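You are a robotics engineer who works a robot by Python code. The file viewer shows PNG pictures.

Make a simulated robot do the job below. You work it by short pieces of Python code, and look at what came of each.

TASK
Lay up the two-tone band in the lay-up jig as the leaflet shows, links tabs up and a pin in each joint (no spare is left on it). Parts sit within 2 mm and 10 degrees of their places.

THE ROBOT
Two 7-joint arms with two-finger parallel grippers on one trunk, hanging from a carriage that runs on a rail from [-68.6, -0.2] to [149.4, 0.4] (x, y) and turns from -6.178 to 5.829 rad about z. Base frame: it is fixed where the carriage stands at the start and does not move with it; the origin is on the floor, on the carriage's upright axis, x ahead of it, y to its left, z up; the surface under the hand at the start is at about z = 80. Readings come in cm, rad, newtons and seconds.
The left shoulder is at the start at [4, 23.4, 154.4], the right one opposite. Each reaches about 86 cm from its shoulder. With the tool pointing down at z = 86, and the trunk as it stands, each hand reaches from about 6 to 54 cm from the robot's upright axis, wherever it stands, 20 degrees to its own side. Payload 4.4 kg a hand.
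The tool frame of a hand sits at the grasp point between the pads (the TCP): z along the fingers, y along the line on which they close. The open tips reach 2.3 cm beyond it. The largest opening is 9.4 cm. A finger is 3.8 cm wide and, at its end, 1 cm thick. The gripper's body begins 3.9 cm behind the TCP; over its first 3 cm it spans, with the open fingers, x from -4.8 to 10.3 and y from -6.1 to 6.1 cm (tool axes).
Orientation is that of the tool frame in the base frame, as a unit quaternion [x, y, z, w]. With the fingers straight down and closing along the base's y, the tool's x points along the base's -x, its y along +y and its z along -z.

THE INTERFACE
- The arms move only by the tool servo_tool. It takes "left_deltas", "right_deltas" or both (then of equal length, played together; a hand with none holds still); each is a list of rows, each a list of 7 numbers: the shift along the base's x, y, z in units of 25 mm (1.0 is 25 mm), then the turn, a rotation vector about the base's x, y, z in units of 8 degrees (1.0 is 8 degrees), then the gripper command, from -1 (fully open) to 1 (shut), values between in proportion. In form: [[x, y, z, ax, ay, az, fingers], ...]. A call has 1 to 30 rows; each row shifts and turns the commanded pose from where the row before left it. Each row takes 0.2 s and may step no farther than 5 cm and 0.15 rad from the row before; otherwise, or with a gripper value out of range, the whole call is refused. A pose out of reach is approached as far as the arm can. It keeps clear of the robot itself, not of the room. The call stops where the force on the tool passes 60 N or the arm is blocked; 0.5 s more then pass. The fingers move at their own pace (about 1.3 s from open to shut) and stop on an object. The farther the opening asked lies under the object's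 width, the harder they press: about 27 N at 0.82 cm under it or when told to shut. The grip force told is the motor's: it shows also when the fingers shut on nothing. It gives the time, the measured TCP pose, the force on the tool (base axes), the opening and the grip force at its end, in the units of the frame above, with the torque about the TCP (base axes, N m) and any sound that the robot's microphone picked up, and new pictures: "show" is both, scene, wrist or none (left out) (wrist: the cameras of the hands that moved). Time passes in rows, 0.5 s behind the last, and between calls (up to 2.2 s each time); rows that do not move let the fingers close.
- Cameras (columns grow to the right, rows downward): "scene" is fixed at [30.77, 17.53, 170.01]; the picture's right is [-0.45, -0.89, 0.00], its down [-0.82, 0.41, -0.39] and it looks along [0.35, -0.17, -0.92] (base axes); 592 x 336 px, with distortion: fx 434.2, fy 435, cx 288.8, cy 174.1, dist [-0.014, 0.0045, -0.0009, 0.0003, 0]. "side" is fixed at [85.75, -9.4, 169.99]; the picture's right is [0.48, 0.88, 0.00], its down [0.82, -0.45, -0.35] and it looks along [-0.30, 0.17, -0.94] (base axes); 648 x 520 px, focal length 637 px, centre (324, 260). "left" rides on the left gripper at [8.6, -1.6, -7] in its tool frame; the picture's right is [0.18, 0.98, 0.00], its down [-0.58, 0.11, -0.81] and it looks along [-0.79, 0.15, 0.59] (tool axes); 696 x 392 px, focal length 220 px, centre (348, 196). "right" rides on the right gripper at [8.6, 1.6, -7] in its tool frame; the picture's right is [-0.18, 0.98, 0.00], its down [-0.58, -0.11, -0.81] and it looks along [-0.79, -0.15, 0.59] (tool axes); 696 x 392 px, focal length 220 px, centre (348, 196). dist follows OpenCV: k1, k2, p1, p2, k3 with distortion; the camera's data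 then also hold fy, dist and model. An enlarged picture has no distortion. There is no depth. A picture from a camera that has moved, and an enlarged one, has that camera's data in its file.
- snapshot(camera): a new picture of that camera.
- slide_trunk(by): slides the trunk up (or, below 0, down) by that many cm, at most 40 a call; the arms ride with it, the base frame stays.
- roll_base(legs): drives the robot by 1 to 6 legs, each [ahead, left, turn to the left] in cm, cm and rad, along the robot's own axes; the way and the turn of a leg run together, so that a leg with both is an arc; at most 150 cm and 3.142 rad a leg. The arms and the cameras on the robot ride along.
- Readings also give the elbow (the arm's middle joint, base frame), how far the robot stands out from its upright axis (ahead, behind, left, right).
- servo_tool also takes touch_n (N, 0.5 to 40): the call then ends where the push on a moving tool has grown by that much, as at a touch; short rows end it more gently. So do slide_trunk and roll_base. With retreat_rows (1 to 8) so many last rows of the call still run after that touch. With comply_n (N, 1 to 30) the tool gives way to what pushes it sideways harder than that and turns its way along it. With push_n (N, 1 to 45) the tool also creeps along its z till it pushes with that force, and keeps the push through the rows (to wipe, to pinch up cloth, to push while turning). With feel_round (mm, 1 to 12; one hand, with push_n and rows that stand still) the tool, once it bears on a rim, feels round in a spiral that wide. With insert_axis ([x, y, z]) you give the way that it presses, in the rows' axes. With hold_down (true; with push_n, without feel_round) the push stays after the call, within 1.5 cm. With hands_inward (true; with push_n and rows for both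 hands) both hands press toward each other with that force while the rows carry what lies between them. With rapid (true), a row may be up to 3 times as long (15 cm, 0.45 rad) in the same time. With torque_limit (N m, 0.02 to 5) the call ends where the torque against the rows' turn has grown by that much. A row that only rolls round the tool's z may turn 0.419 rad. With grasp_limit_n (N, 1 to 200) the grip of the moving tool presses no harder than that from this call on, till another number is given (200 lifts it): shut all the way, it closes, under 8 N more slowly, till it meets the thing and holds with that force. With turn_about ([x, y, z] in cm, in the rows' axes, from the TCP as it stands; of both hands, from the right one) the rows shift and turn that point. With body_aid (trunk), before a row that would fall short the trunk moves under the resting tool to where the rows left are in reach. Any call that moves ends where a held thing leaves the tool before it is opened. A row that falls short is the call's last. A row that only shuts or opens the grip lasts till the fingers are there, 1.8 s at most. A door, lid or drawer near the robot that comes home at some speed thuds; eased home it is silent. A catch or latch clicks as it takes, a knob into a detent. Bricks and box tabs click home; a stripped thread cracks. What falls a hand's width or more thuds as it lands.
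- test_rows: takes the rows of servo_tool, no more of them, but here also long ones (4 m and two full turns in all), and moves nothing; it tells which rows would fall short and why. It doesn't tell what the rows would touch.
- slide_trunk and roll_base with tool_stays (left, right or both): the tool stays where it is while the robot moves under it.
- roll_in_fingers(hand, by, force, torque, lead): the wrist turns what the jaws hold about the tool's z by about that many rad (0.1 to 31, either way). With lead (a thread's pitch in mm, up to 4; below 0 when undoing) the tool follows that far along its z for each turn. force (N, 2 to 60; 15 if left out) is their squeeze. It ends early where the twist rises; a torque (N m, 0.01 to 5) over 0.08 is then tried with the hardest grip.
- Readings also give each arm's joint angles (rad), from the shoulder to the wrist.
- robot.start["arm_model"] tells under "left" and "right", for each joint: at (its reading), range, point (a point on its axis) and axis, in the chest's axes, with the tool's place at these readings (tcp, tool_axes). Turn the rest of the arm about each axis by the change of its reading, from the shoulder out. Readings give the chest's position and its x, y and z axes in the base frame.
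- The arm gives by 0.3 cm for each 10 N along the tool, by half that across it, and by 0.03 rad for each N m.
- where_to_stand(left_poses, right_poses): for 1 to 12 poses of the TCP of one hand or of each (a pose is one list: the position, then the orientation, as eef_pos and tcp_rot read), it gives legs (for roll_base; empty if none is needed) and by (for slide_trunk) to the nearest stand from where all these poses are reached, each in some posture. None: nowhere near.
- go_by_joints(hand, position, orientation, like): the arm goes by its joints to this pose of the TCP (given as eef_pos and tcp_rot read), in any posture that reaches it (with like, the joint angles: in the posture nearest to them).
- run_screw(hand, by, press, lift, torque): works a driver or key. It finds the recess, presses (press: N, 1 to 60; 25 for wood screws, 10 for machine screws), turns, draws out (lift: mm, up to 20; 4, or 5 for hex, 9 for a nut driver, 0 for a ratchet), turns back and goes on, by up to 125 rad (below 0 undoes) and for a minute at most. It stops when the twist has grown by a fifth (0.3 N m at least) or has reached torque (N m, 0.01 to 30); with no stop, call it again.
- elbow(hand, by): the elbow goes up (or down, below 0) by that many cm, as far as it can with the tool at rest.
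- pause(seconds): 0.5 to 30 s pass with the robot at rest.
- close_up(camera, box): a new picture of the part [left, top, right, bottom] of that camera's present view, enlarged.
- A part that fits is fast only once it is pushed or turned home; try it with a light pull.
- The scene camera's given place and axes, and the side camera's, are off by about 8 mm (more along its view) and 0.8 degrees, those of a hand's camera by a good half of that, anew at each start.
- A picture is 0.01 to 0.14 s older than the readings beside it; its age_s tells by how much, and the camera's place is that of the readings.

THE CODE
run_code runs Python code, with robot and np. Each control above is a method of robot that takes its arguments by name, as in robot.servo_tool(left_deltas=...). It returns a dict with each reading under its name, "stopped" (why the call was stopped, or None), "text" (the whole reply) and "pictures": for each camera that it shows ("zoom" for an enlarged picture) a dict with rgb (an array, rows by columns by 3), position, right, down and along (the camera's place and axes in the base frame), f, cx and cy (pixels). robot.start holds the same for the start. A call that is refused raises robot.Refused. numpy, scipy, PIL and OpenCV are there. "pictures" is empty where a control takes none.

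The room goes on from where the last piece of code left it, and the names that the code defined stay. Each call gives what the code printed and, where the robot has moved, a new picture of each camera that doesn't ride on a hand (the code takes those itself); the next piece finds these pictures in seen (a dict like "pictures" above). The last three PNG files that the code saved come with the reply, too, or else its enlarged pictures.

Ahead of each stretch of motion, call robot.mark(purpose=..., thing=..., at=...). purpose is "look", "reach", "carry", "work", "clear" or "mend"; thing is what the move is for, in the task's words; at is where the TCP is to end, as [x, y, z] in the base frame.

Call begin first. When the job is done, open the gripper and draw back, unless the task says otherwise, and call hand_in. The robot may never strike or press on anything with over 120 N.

Request:
begin()

```text
The code runs in /workdir/runs/start0.
t: 0.0
left_eef_pos: [53.78, 18.75, 113.48]
left_tcp_rot: [0.0, 1.0, 0.0, 0.0]
left_ft_force: [-0.2, 0.4, -1.1]
left_ft_torque: [0.0, 0.0, 0.01]
left_width: 9.4
left_grasp_force: 0.0
left_joint angles: [0.597, 0.384, -0.691, 1.494, 0.653, -1.749, 0.606]
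left_elbow: [25.84, 35.62, 126.44]
right_eef_pos: [59.43, -23.46, 112.55]
right_tcp_rot: [0.0, 1.0, 0.0, 0.0]
right_ft_force: [0.2, -0.1, 0.8]
right_ft_torque: [0.01, 0.01, 0.03]
right_width: 9.41
right_grasp_force: 0.0
right_joint angles: [0.644, 0.281, -0.473, 1.218, 0.496, -1.714, 0.323]
right_elbow: [28.03, -32.61, 127.1]
trunk travel left (down, up): [-68.1, 8.9]
robot x, y, heading: [0.02, 0.29, -0.001]
stands out: [64.3, 9.4, 43.9, 40.1]
chest position: [0.07, -0.03, 154.34]
chest axes: [[1.0, 0.0, 0.0], [0.0, 1.0, 0.0], [0.0, 0.0, 1.0]]
at 0 s; pictures: scene, side
```

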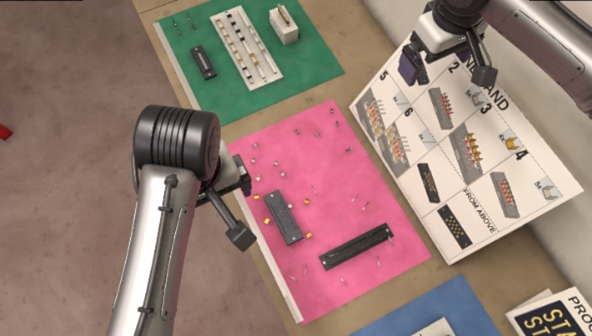

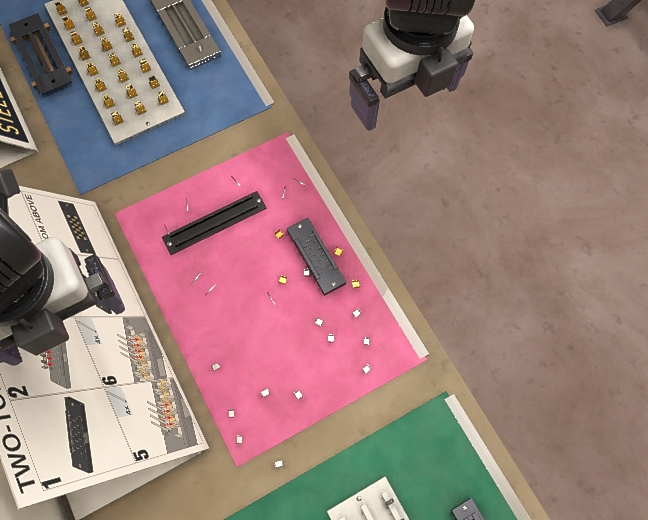

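```python
print(robot.start.keys())
print(robot.start['text'])
print({k:{kk:vv for kk,vv in v.items() if kk!='rgb'} for k,v in robot.start['pictures'].items()})
r=robot.close_up(camera='scene', box=[340,40,592,270])
print(r['text'])
r=robot.close_up(camera='side', box=[0,180,220,520])
r=robot.close_up(camera='side', box=[150,150,400,400])
```

```text
dict_keys(['stopped', 'text', 't', 'left_eef_pos', 'left_tcp_rot', 'left_ft_force', 'left_ft_torque', 'left_width', 'left_grasp_force', 'left_joint angles', 'left_elbow', 'right_eef_pos', 'right_tcp_rot', 'right_ft_force', 'right_ft_torque', 'right_width', 'right_grasp_force', 'right_joint angles', 'right_elbow', 'trunk travel left (down, up)', 'robot x, y, heading', 'stands out', 'chest position', 'chest axes', 'pictures', 'arm_model'])
t: 0.0
left_eef_pos: [53.78, 18.75, 113.48]
left_tcp_rot: [0.0, 1.0, 0.0, 0.0]
left_ft_force: [-0.2, 0.4, -1.1]
left_ft_torque: [0.0, 0.0, 0.01]
left_width: 9.4
left_grasp_force: 0.0
left_joint angles: [0.597, 0.384, -0.691, 1.494, 0.653, -1.749, 0.606]
left_elbow: [25.84, 35.62, 126.44]
right_eef_pos: [59.43, -23.46, 112.55]
right_tcp_rot: [0.0, 1.0, 0.0, 0.0]
right_ft_force: [0.2, -0.1, 0.8]
right_ft_torque: [0.01, 0.01, 0.03]
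right_width: 9.41
right_grasp_force: 0.0
right_joint angles: [0.644, 0.281, -0.473, 1.218, 0.496, -1.714, 0.323]
right_elbow: [28.03, -32.61, 127.1]
trunk travel left (down, up): [-68.1, 8.9]
robot x, y, heading: [0.02, 0.29, -0.001]
stands out: [64.3, 9.4, 43.9, 40.1]
chest position: [0.07, -0.03, 154.34]
chest axes: [[1.0, 0.0, 0.0], [0.0, 1.0, 0.0], [0.0, 0.0, 1.0]]
{'scene': {'position': array([ 30.77,  17.53, 170.01]), 'right': array([-0.4479, -0.8941,  0.    ]), 'down': array([-0.8239,  0.4128, -0.3884]), 'along': array([ 0.3472, -0.174 , -0.9215]), 'f': 434.2, 'cx': 288.8, 'cy': 174.1, 'fy': 435.0, 'dist': array([-0.014 ,  0.0045, -0.0009,  0.0003,  0.    ]), 'model': 'radial', 'age_s': 0.072}, 'right': {'position': array([ 50.81, -22.01, 119.51]), 'right': array([ 1.845e-01,  9.829e-01, -6.000e-04]), 'down': array([ 0.5799, -0.1084,  0.8074]), 'along': array([ 0.7935, -0.1493, -0.59  ]), 'f': 219.5, 'cx': 348.0, 'cy': 196.0, 'age_s': 0.036}, 'left': {'position': array([ 45.06,  16.96, 120.66]), 'right': array([-1.829e-01,  9.832e-01, -4.000e-04]), 'down': array([0.5815, 0.1086, 0.8063]), 'along': array([ 0.7927,  0.1472, -0.5915]), 'f': 219.5, 'cx': 348.0, 'cy': 196.0, 'age_s': 0.056}, 'side': {'position': array([ 85.75,  -9.4 , 169.99]), 'right': array([0.4785, 0.8781, 0.    ]), 'down': array([ 0.8236, -0.4489, -0.3466]), 'along': array([-0.3044,  0.1659, -0.938 ]), 'f': 636.8, 'cx': 324.0, 'cy': 260.0, 'age_s': 0.08}}
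1.45 times; it has an f, cx and cy of its own
at 0 s; pictures: 002_zoom.png, 003_zoom.png, 004_zoom.png
```

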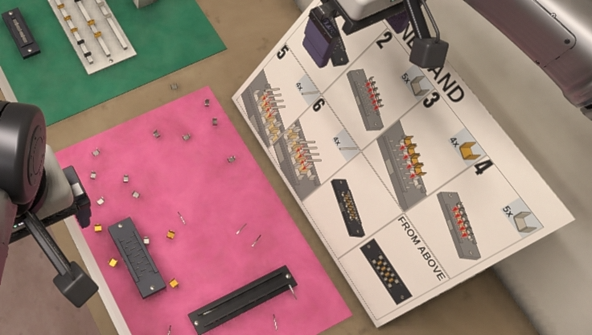

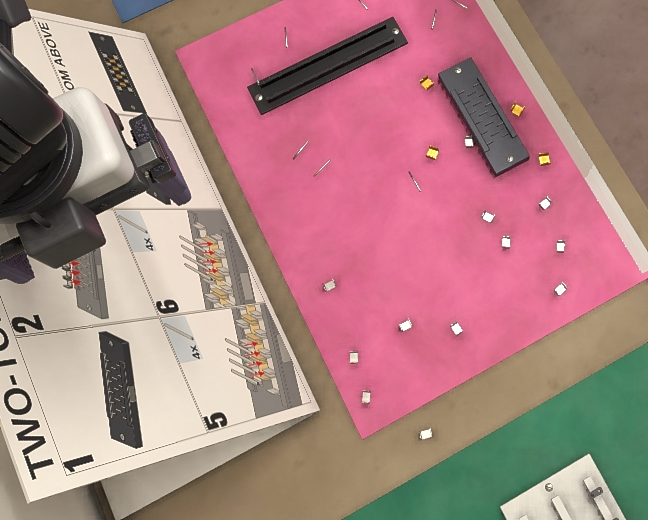

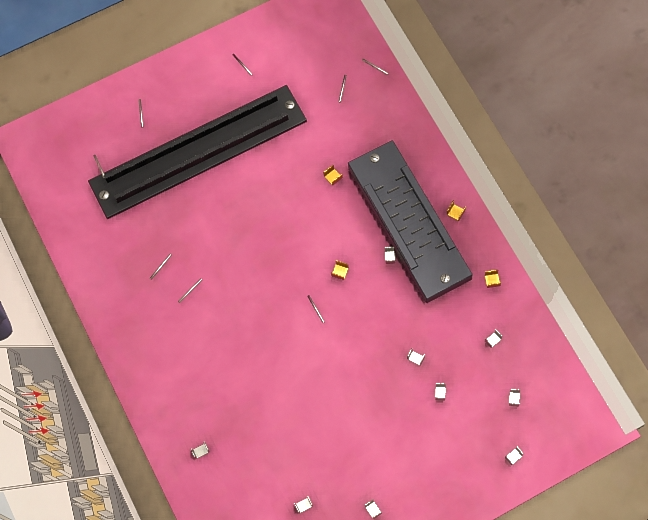

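```python
from PIL import Image
import cv2
def save(p,name,scale=1):
    im=Image.fromarray(p['rgb'] if isinstance(p,dict) else p)
    if scale!=1: im=im.resize((int(im.width*scale),int(im.height*scale)),Image.LANCZOS)
    im.save(name)
def cu(cam,box):
    r=robot.close_up(camera=cam, box=[int(b) for b in box]); return r['pictures']['zoom']
def snap(cam):
    return robot.snapshot(camera=cam)['pictures'][cam]
pl=snap('left'); pr=snap('right')
save(pl,'l.png',1.5); save(pr,'r.png',1.5)
```

```text
at 0 s; pictures: l.png, r.png
```

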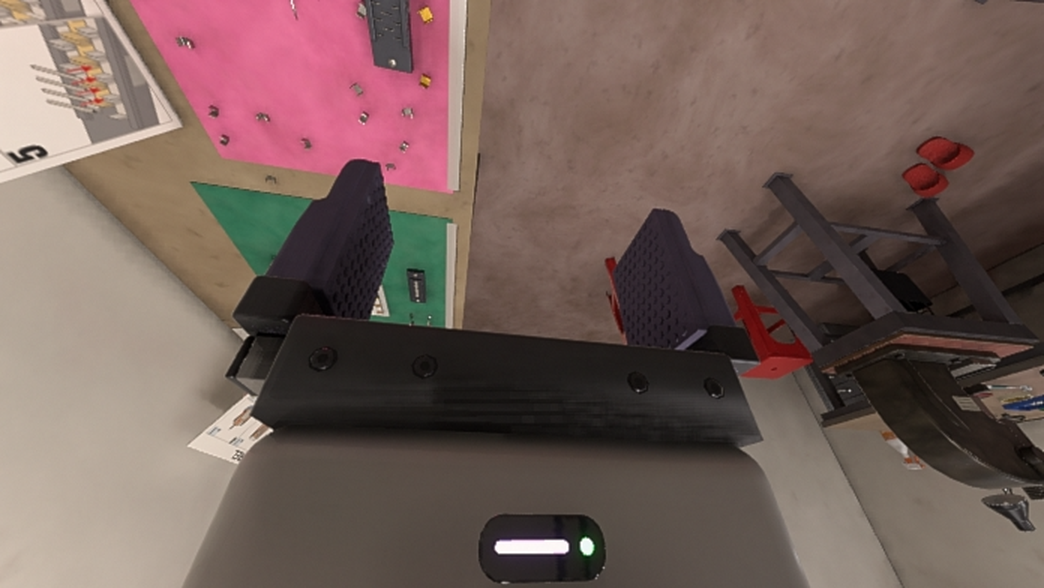

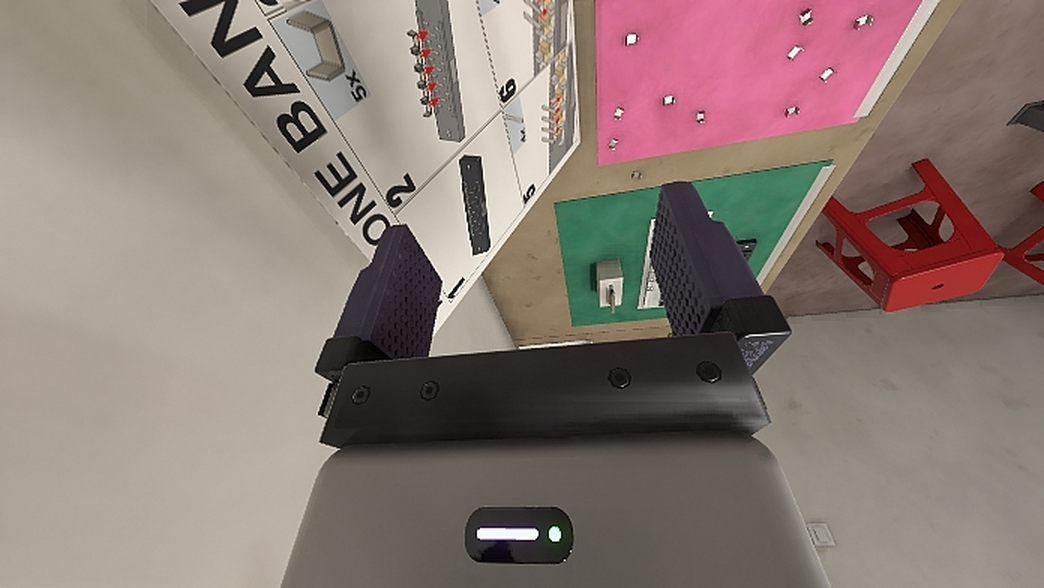

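```python
def rot(p,ang,name,scale=1.5):
    im=Image.fromarray(p['rgb']); im=im.resize((int(im.width*scale),int(im.height*scale)),Image.LANCZOS).rotate(ang,Image.BICUBIC,expand=True); im.save(name)
a=cu('scene',[410,65,510,135]); rot(a,55,'a.png')
a=cu('scene',[435,110,545,190]); rot(a,55,'b.png')
a=cu('scene',[470,160,575,230]); rot(a,55,'c.png')
```

```text
at 0 s; pictures: a.png, b.png, c.png
```

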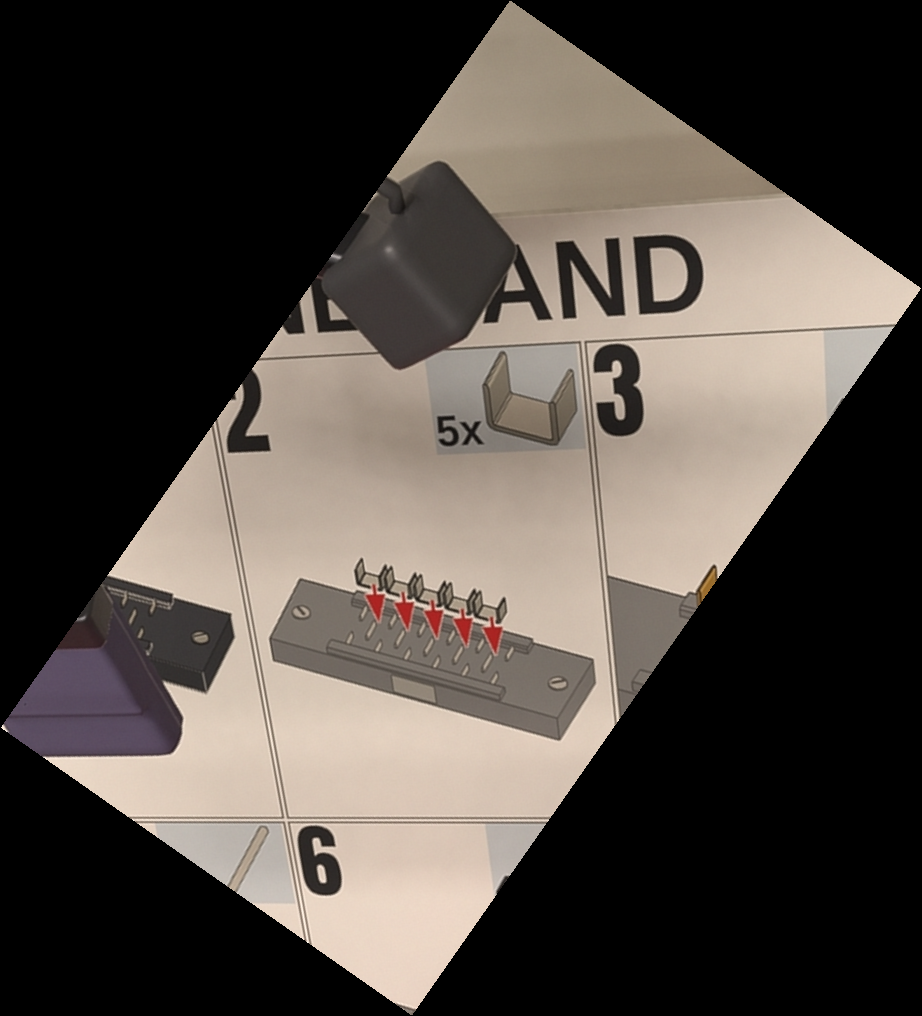

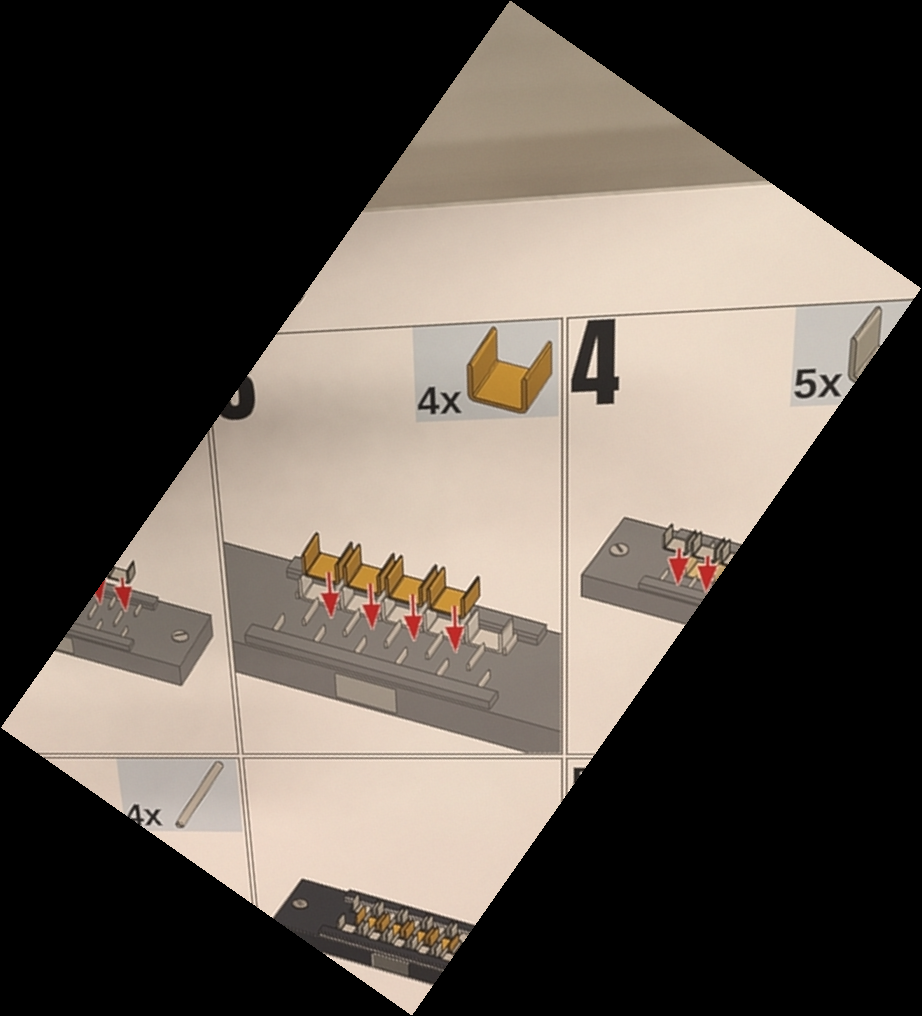

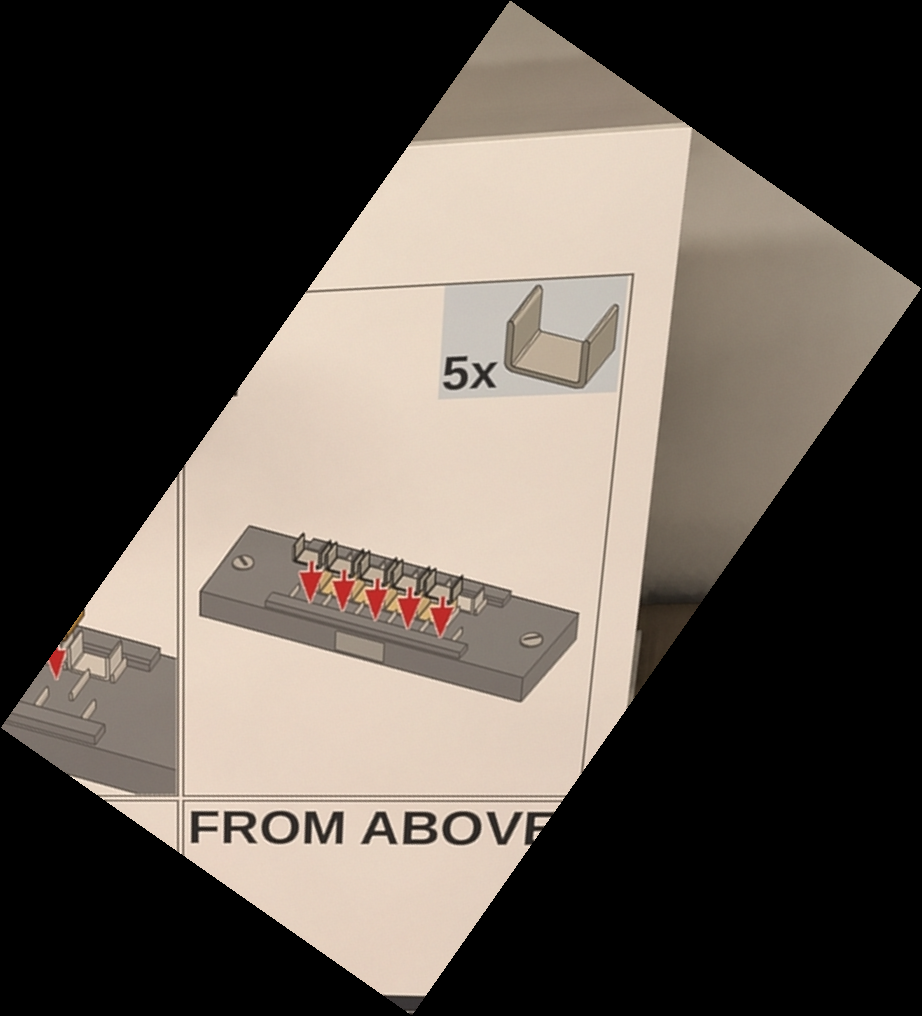

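```python
a=cu('scene',[345,80,425,140]); rot(a,55,'a.png',2)
a=cu('scene',[360,120,440,180]); rot(a,55,'b.png',2)
a=cu('scene',[400,160,500,255]); rot(a,55,'c.png',2)
```

```text
at 0 s; pictures: a.png, b.png, c.png
```

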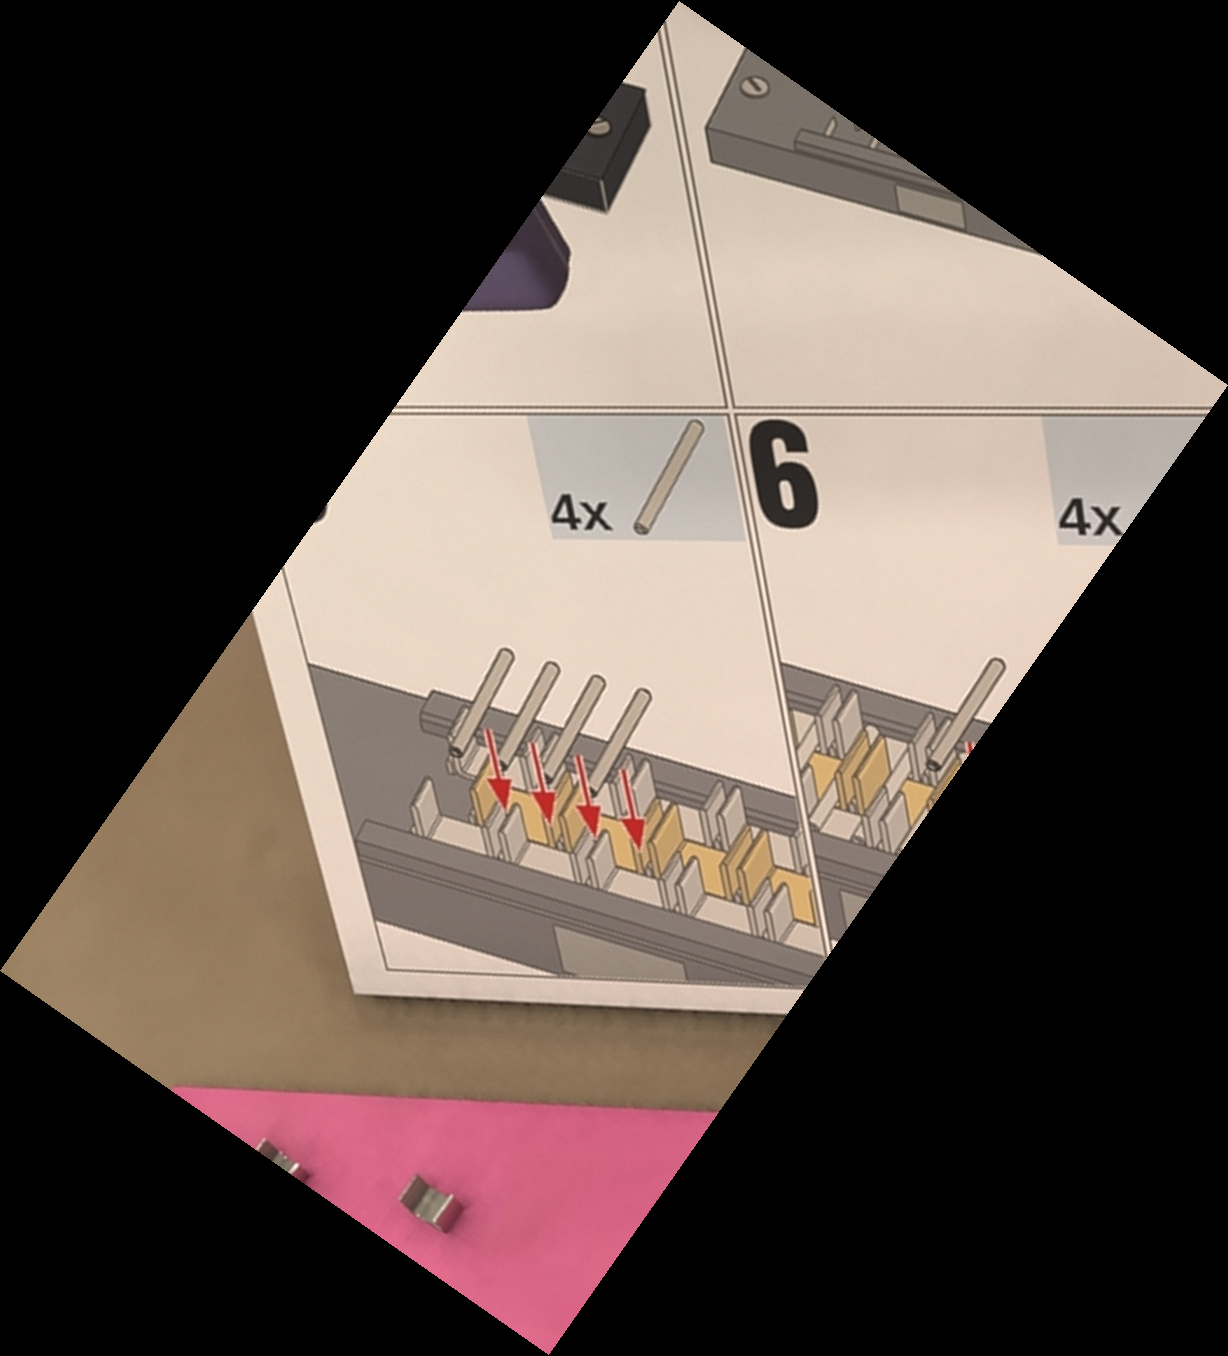

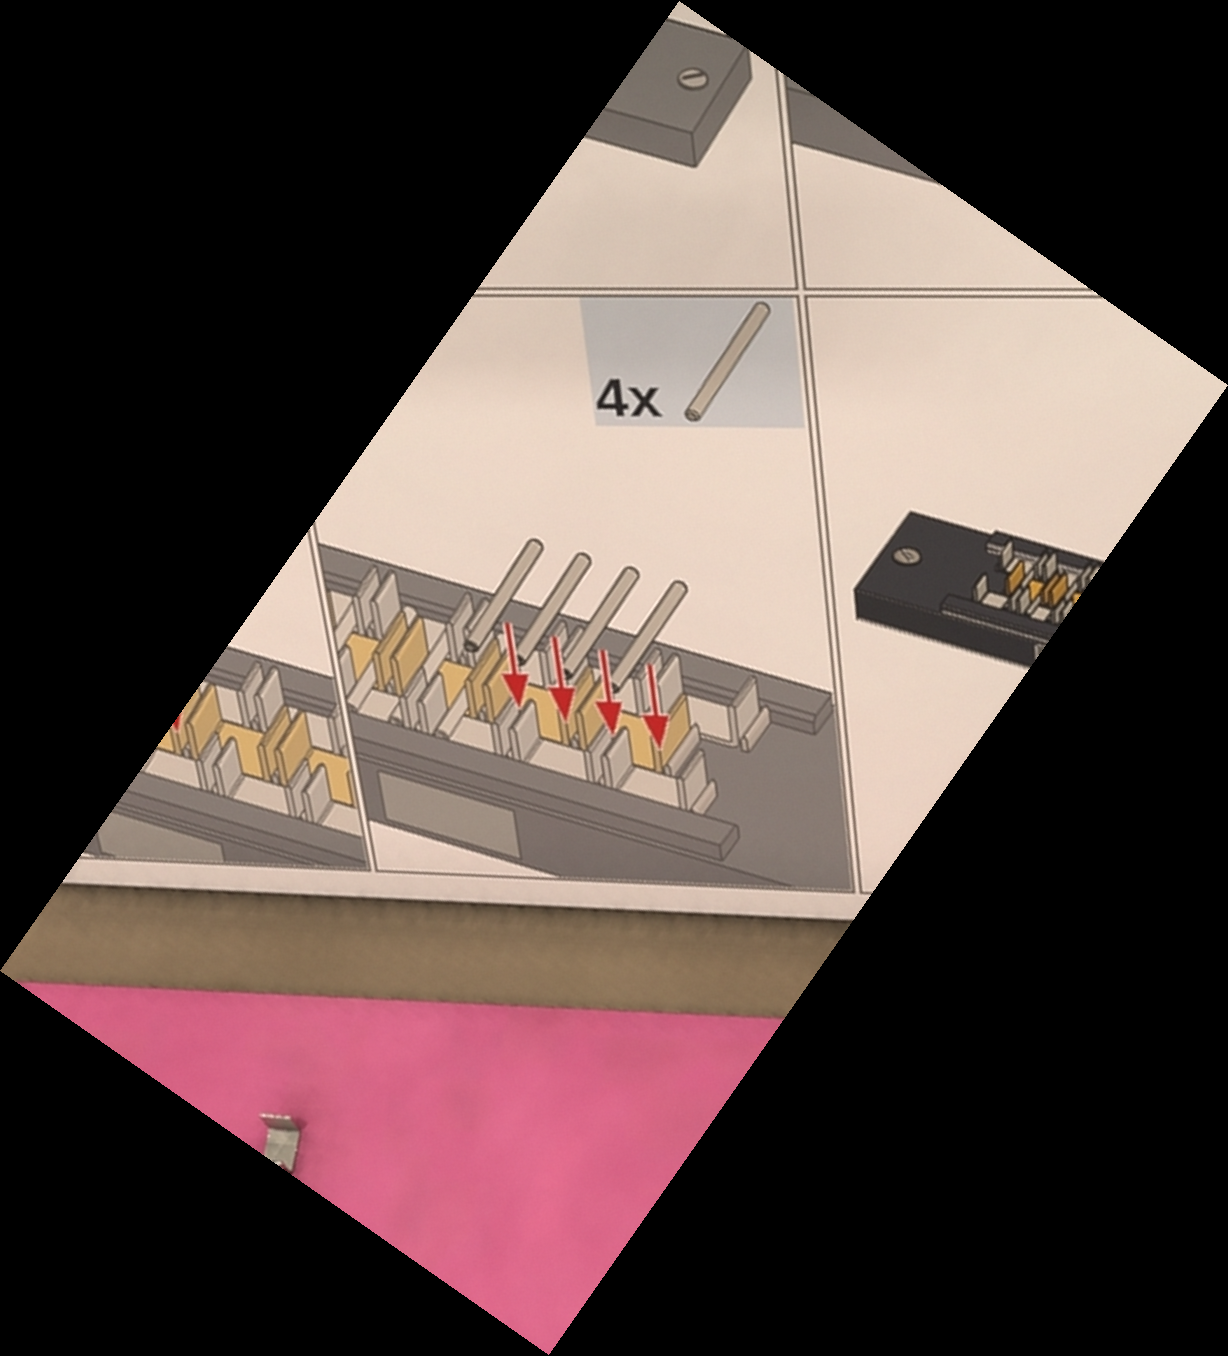

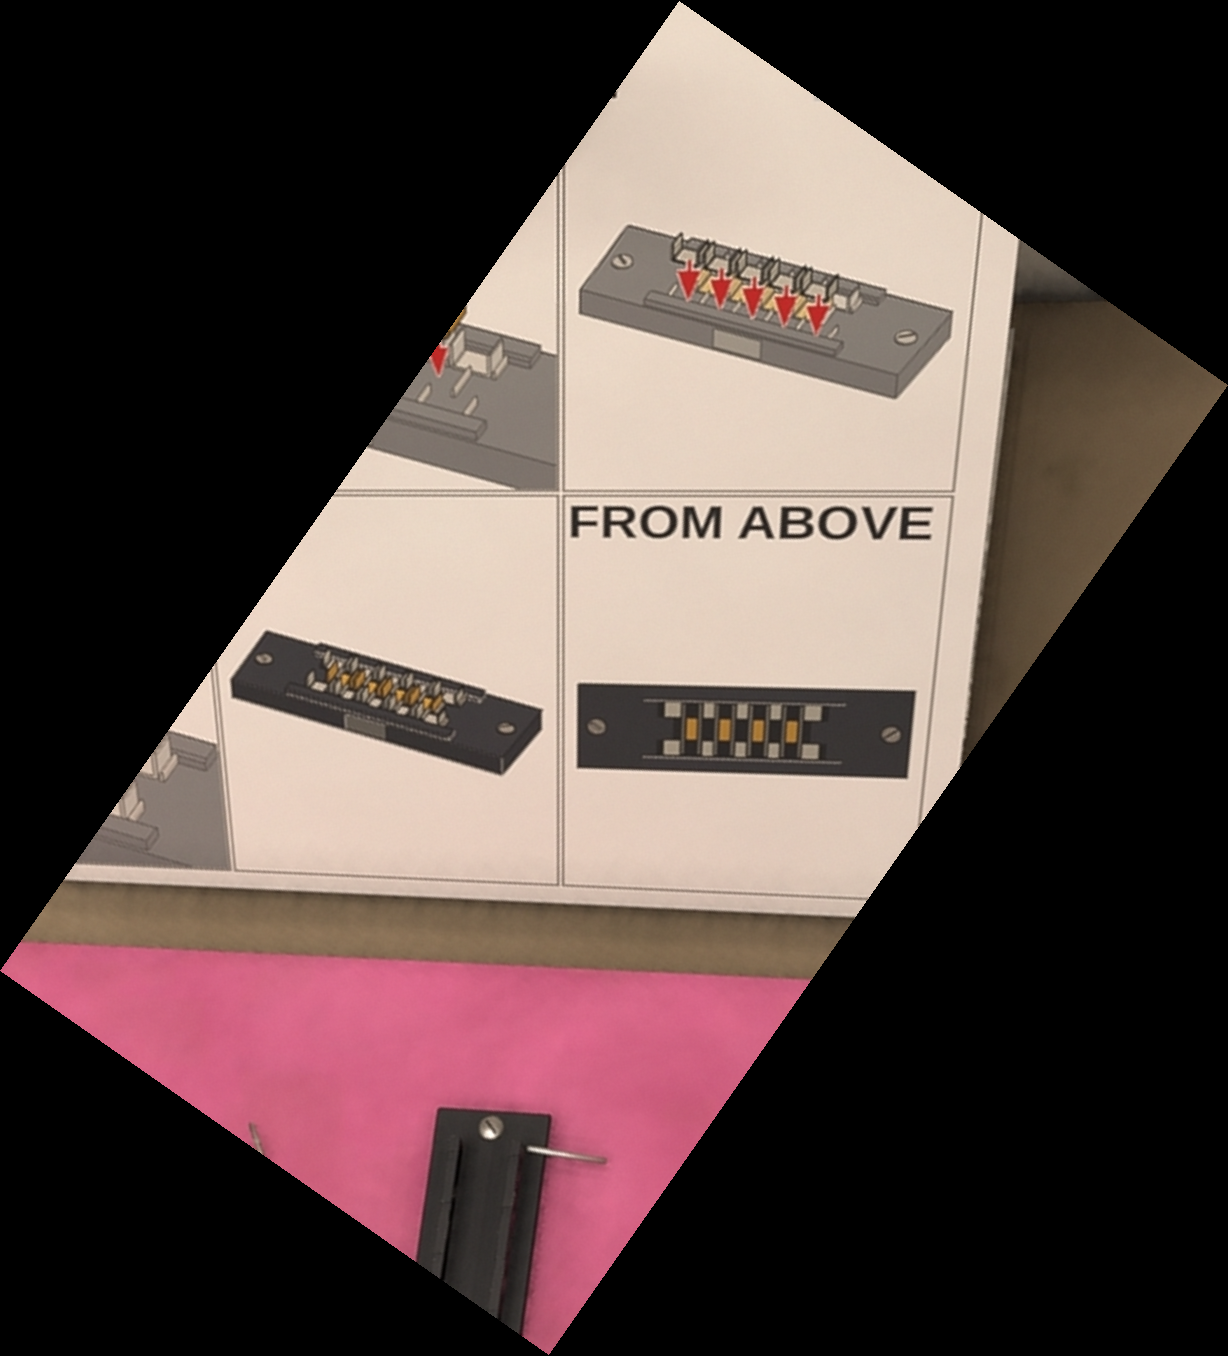

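```python
a=cu('side',[262,212,370,298]); save(a,'a.png',2)
b=cu('scene',[235,185,333,250]); save(b,'b.png',2)
c=cu('scene',[425,200,490,255]); rot(c,55,'c.png',2)
print({k:v for k,v in a.items() if k!='rgb'}, a['rgb'].shape)
print({k:v for k,v in b.items() if k!='rgb'}, b['rgb'].shape)
```

```text
{'position': array([ 85.75,  -9.4 , 169.99]), 'right': array([0.4785, 0.8781, 0.    ]), 'down': array([ 0.8236, -0.4489, -0.3466]), 'along': array([-0.3044,  0.1659, -0.938 ]), 'f': 3821.0, 'cx': 372.0, 'cy': 290.0, 'age_s': 0.08} (520, 648, 3)
{'position': array([ 30.77,  17.53, 170.01]), 'right': array([-0.4479, -0.8941,  0.    ]), 'down': array([-0.8239,  0.4128, -0.3884]), 'along': array([ 0.3472, -0.174 , -0.9215]), 'f': 2235.9, 'cx': 320.5, 'cy': -56.2, 'age_s': 0.072} (335, 592, 3)
at 0 s; pictures: a.png, b.png, c.png
```

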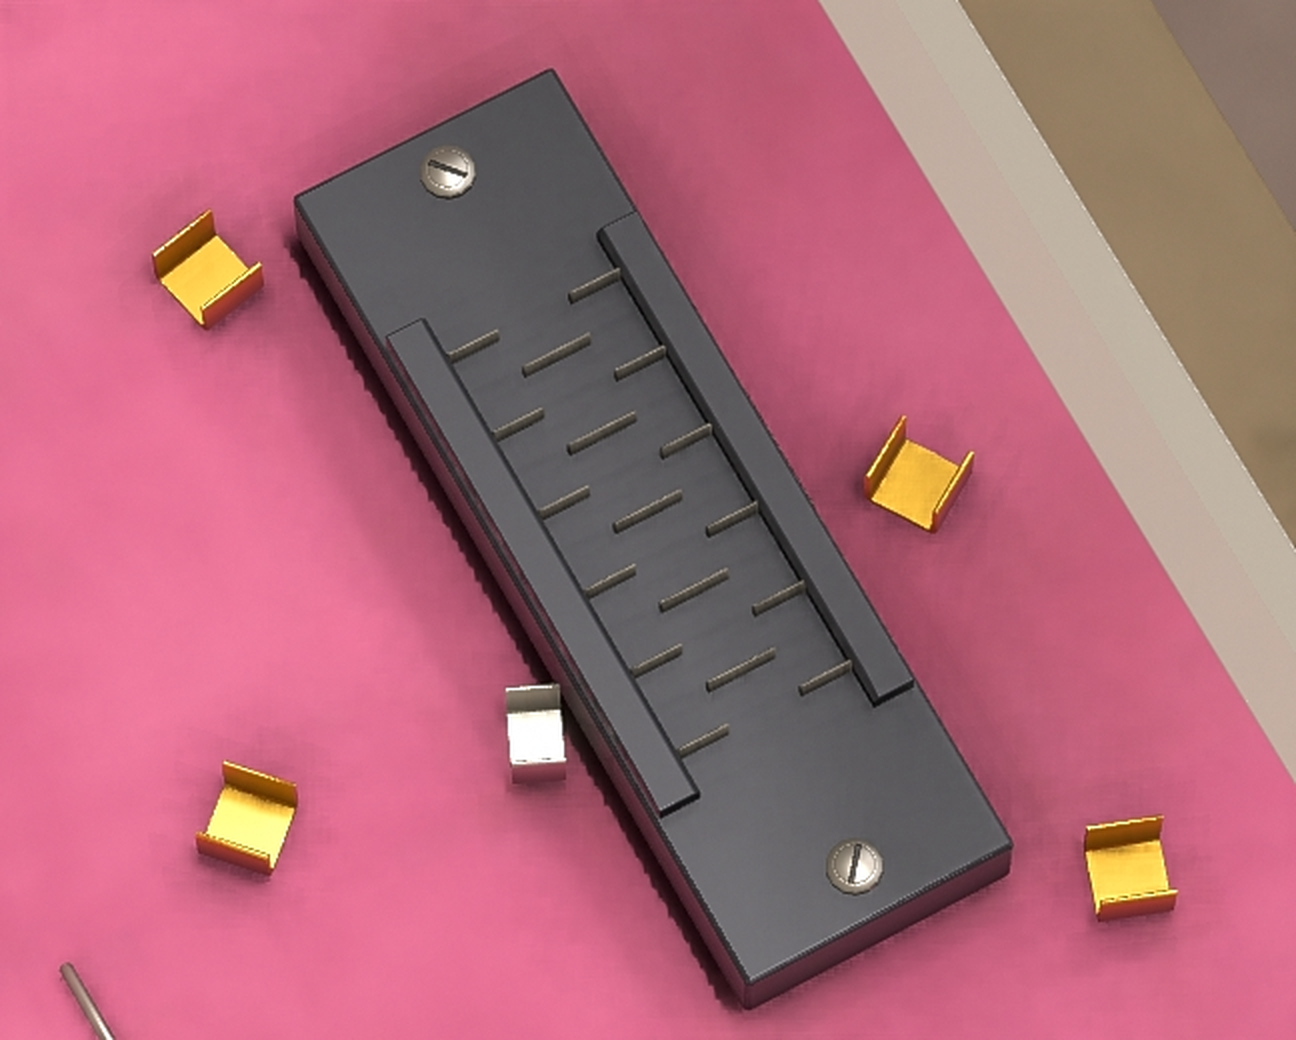

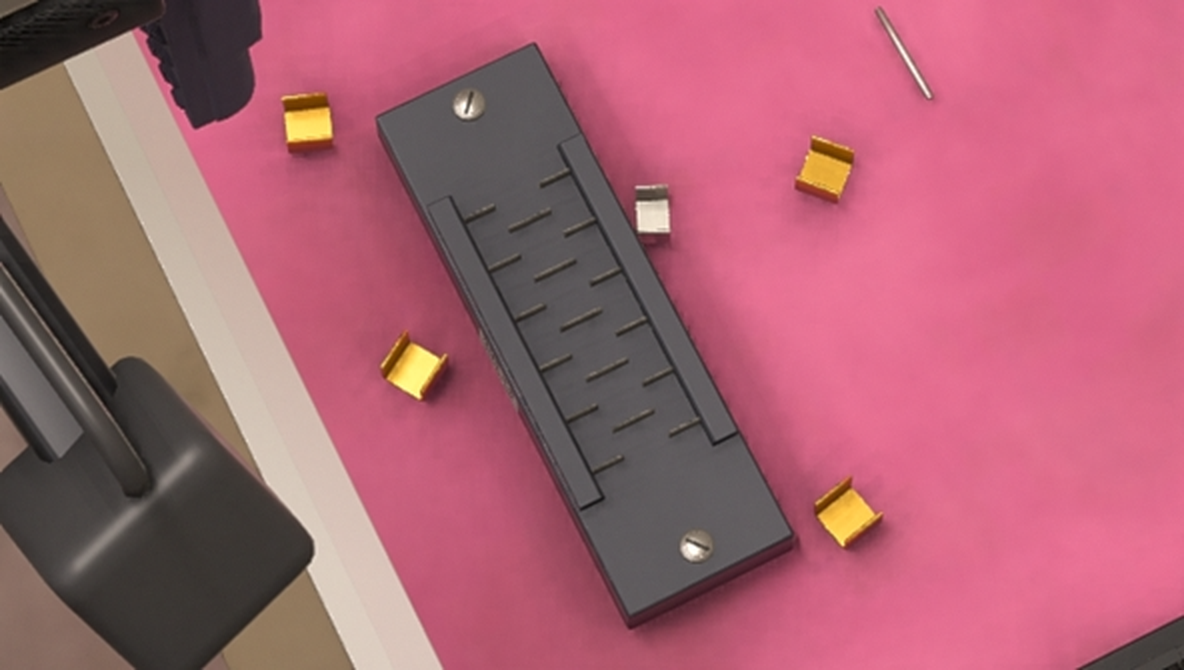

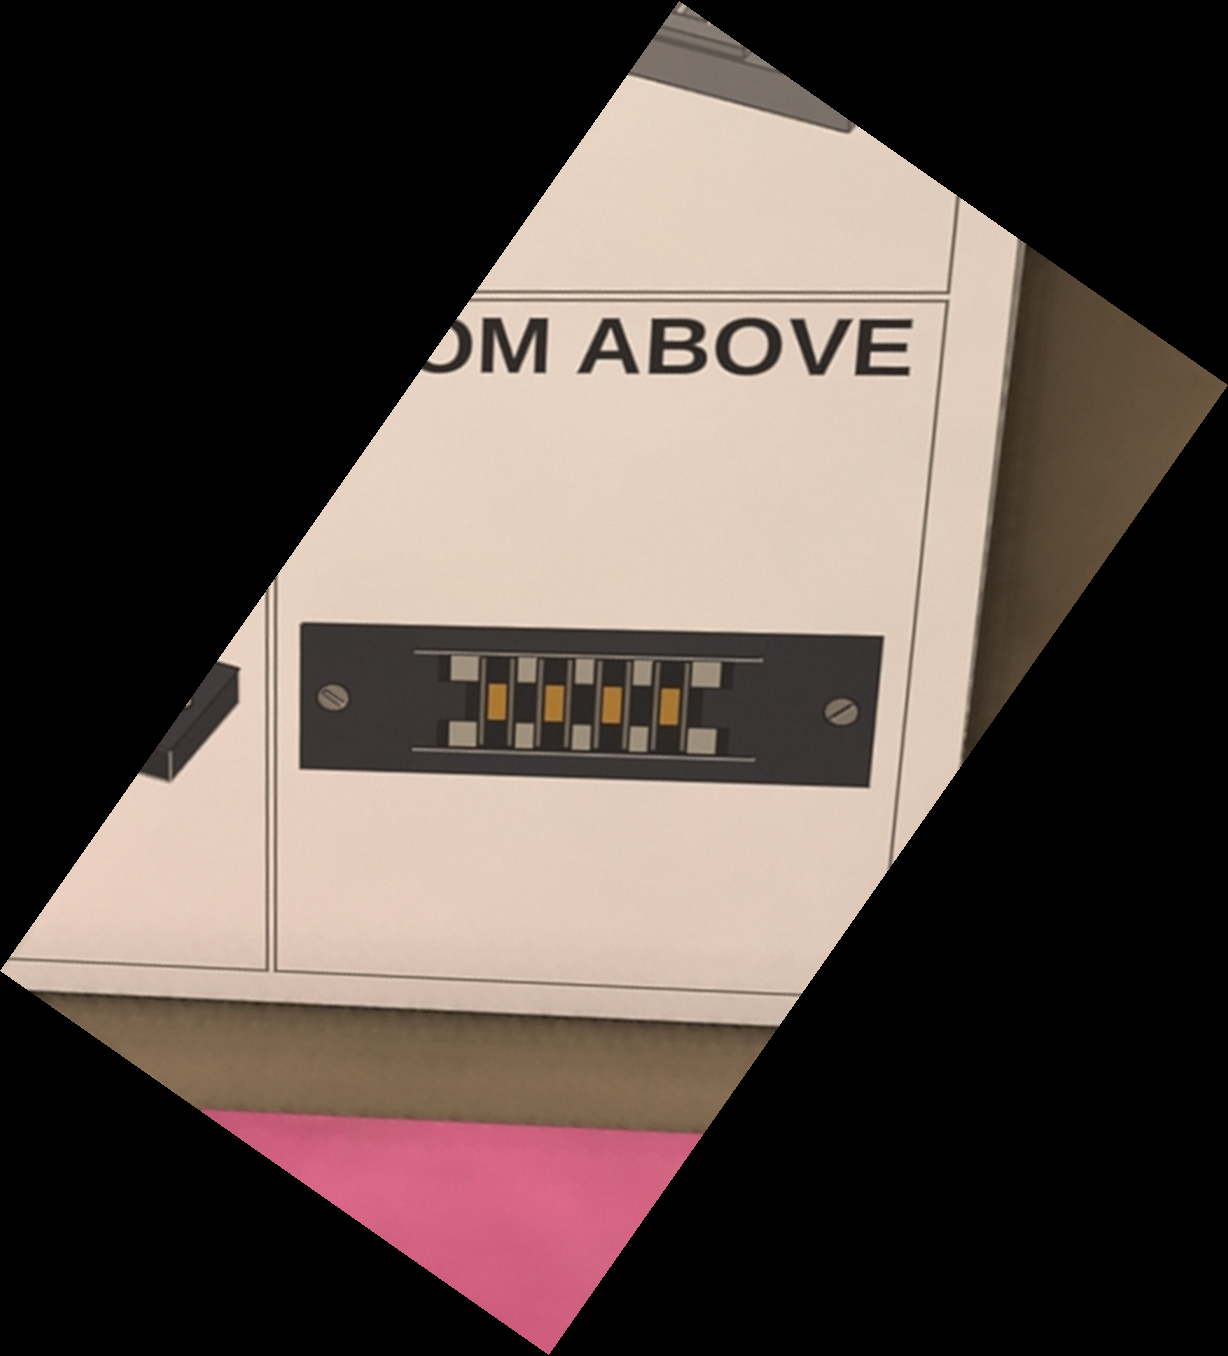

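```python
def mosaic(cam, x0,y0,x1,y1):
    # 6x mosaic in the undistorted pinhole frame of that camera
    base=robot.start['pictures'][cam] if cam in('side','scene') else snap(cam)
    H,W=base['rgb'].shape[:2]
    bw,bh=W/6,H/6
    out=np.zeros((int((y1-y0)*6),int((x1-x0)*6),3),np.uint8)
    F=base['f']*6; CX=(base['cx']-x0)*6; CY=(base['cy']-y0)*6
    ys=np.arange(y0,y1,bh-6); xs=np.arange(x0,x1,bw-6)
    for y in ys:
        for x in xs:
            x=int(min(x,W-np.ceil(bw))); yy=int(min(y,H-np.ceil(bh)))
            p=cu(cam,[x,yy,x+int(bw),yy+int(bh)])
            s=F/p['f']
            M=np.array([[s,0,CX-s*p['cx']+0.5*s-0.5],[0,s,CY-s*p['cy']+0.5*s-0.5]])
            w=cv2.warpAffine(p['rgb'],M,(out.shape[1],out.shape[0]),flags=cv2.INTER_CUBIC)
            m=np.zeros(p['rgb'].shape[:2],np.uint8); m[3:-3,3:-3]=1
            m=cv2.warpAffine(m,M,(out.shape[1],out.shape[0]),flags=cv2.INTER_NEAREST)>0
            out[m]=w[m]
    d={k:p[k] for k in('position','right','down','along')}
    d.update(rgb=out,f=F,cx=CX,cy=CY)
    return d
MS0=mosaic('side',150,160,400,480)
save(MS0['rgb'][:960],'a.png'); save(MS0['rgb'][860:],'b.png')
MC0=mosaic('scene',235,85,420,300)
save(MC0,'c.png')
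```

```text
at 0 s; pictures: a.png, b.png, c.png
```

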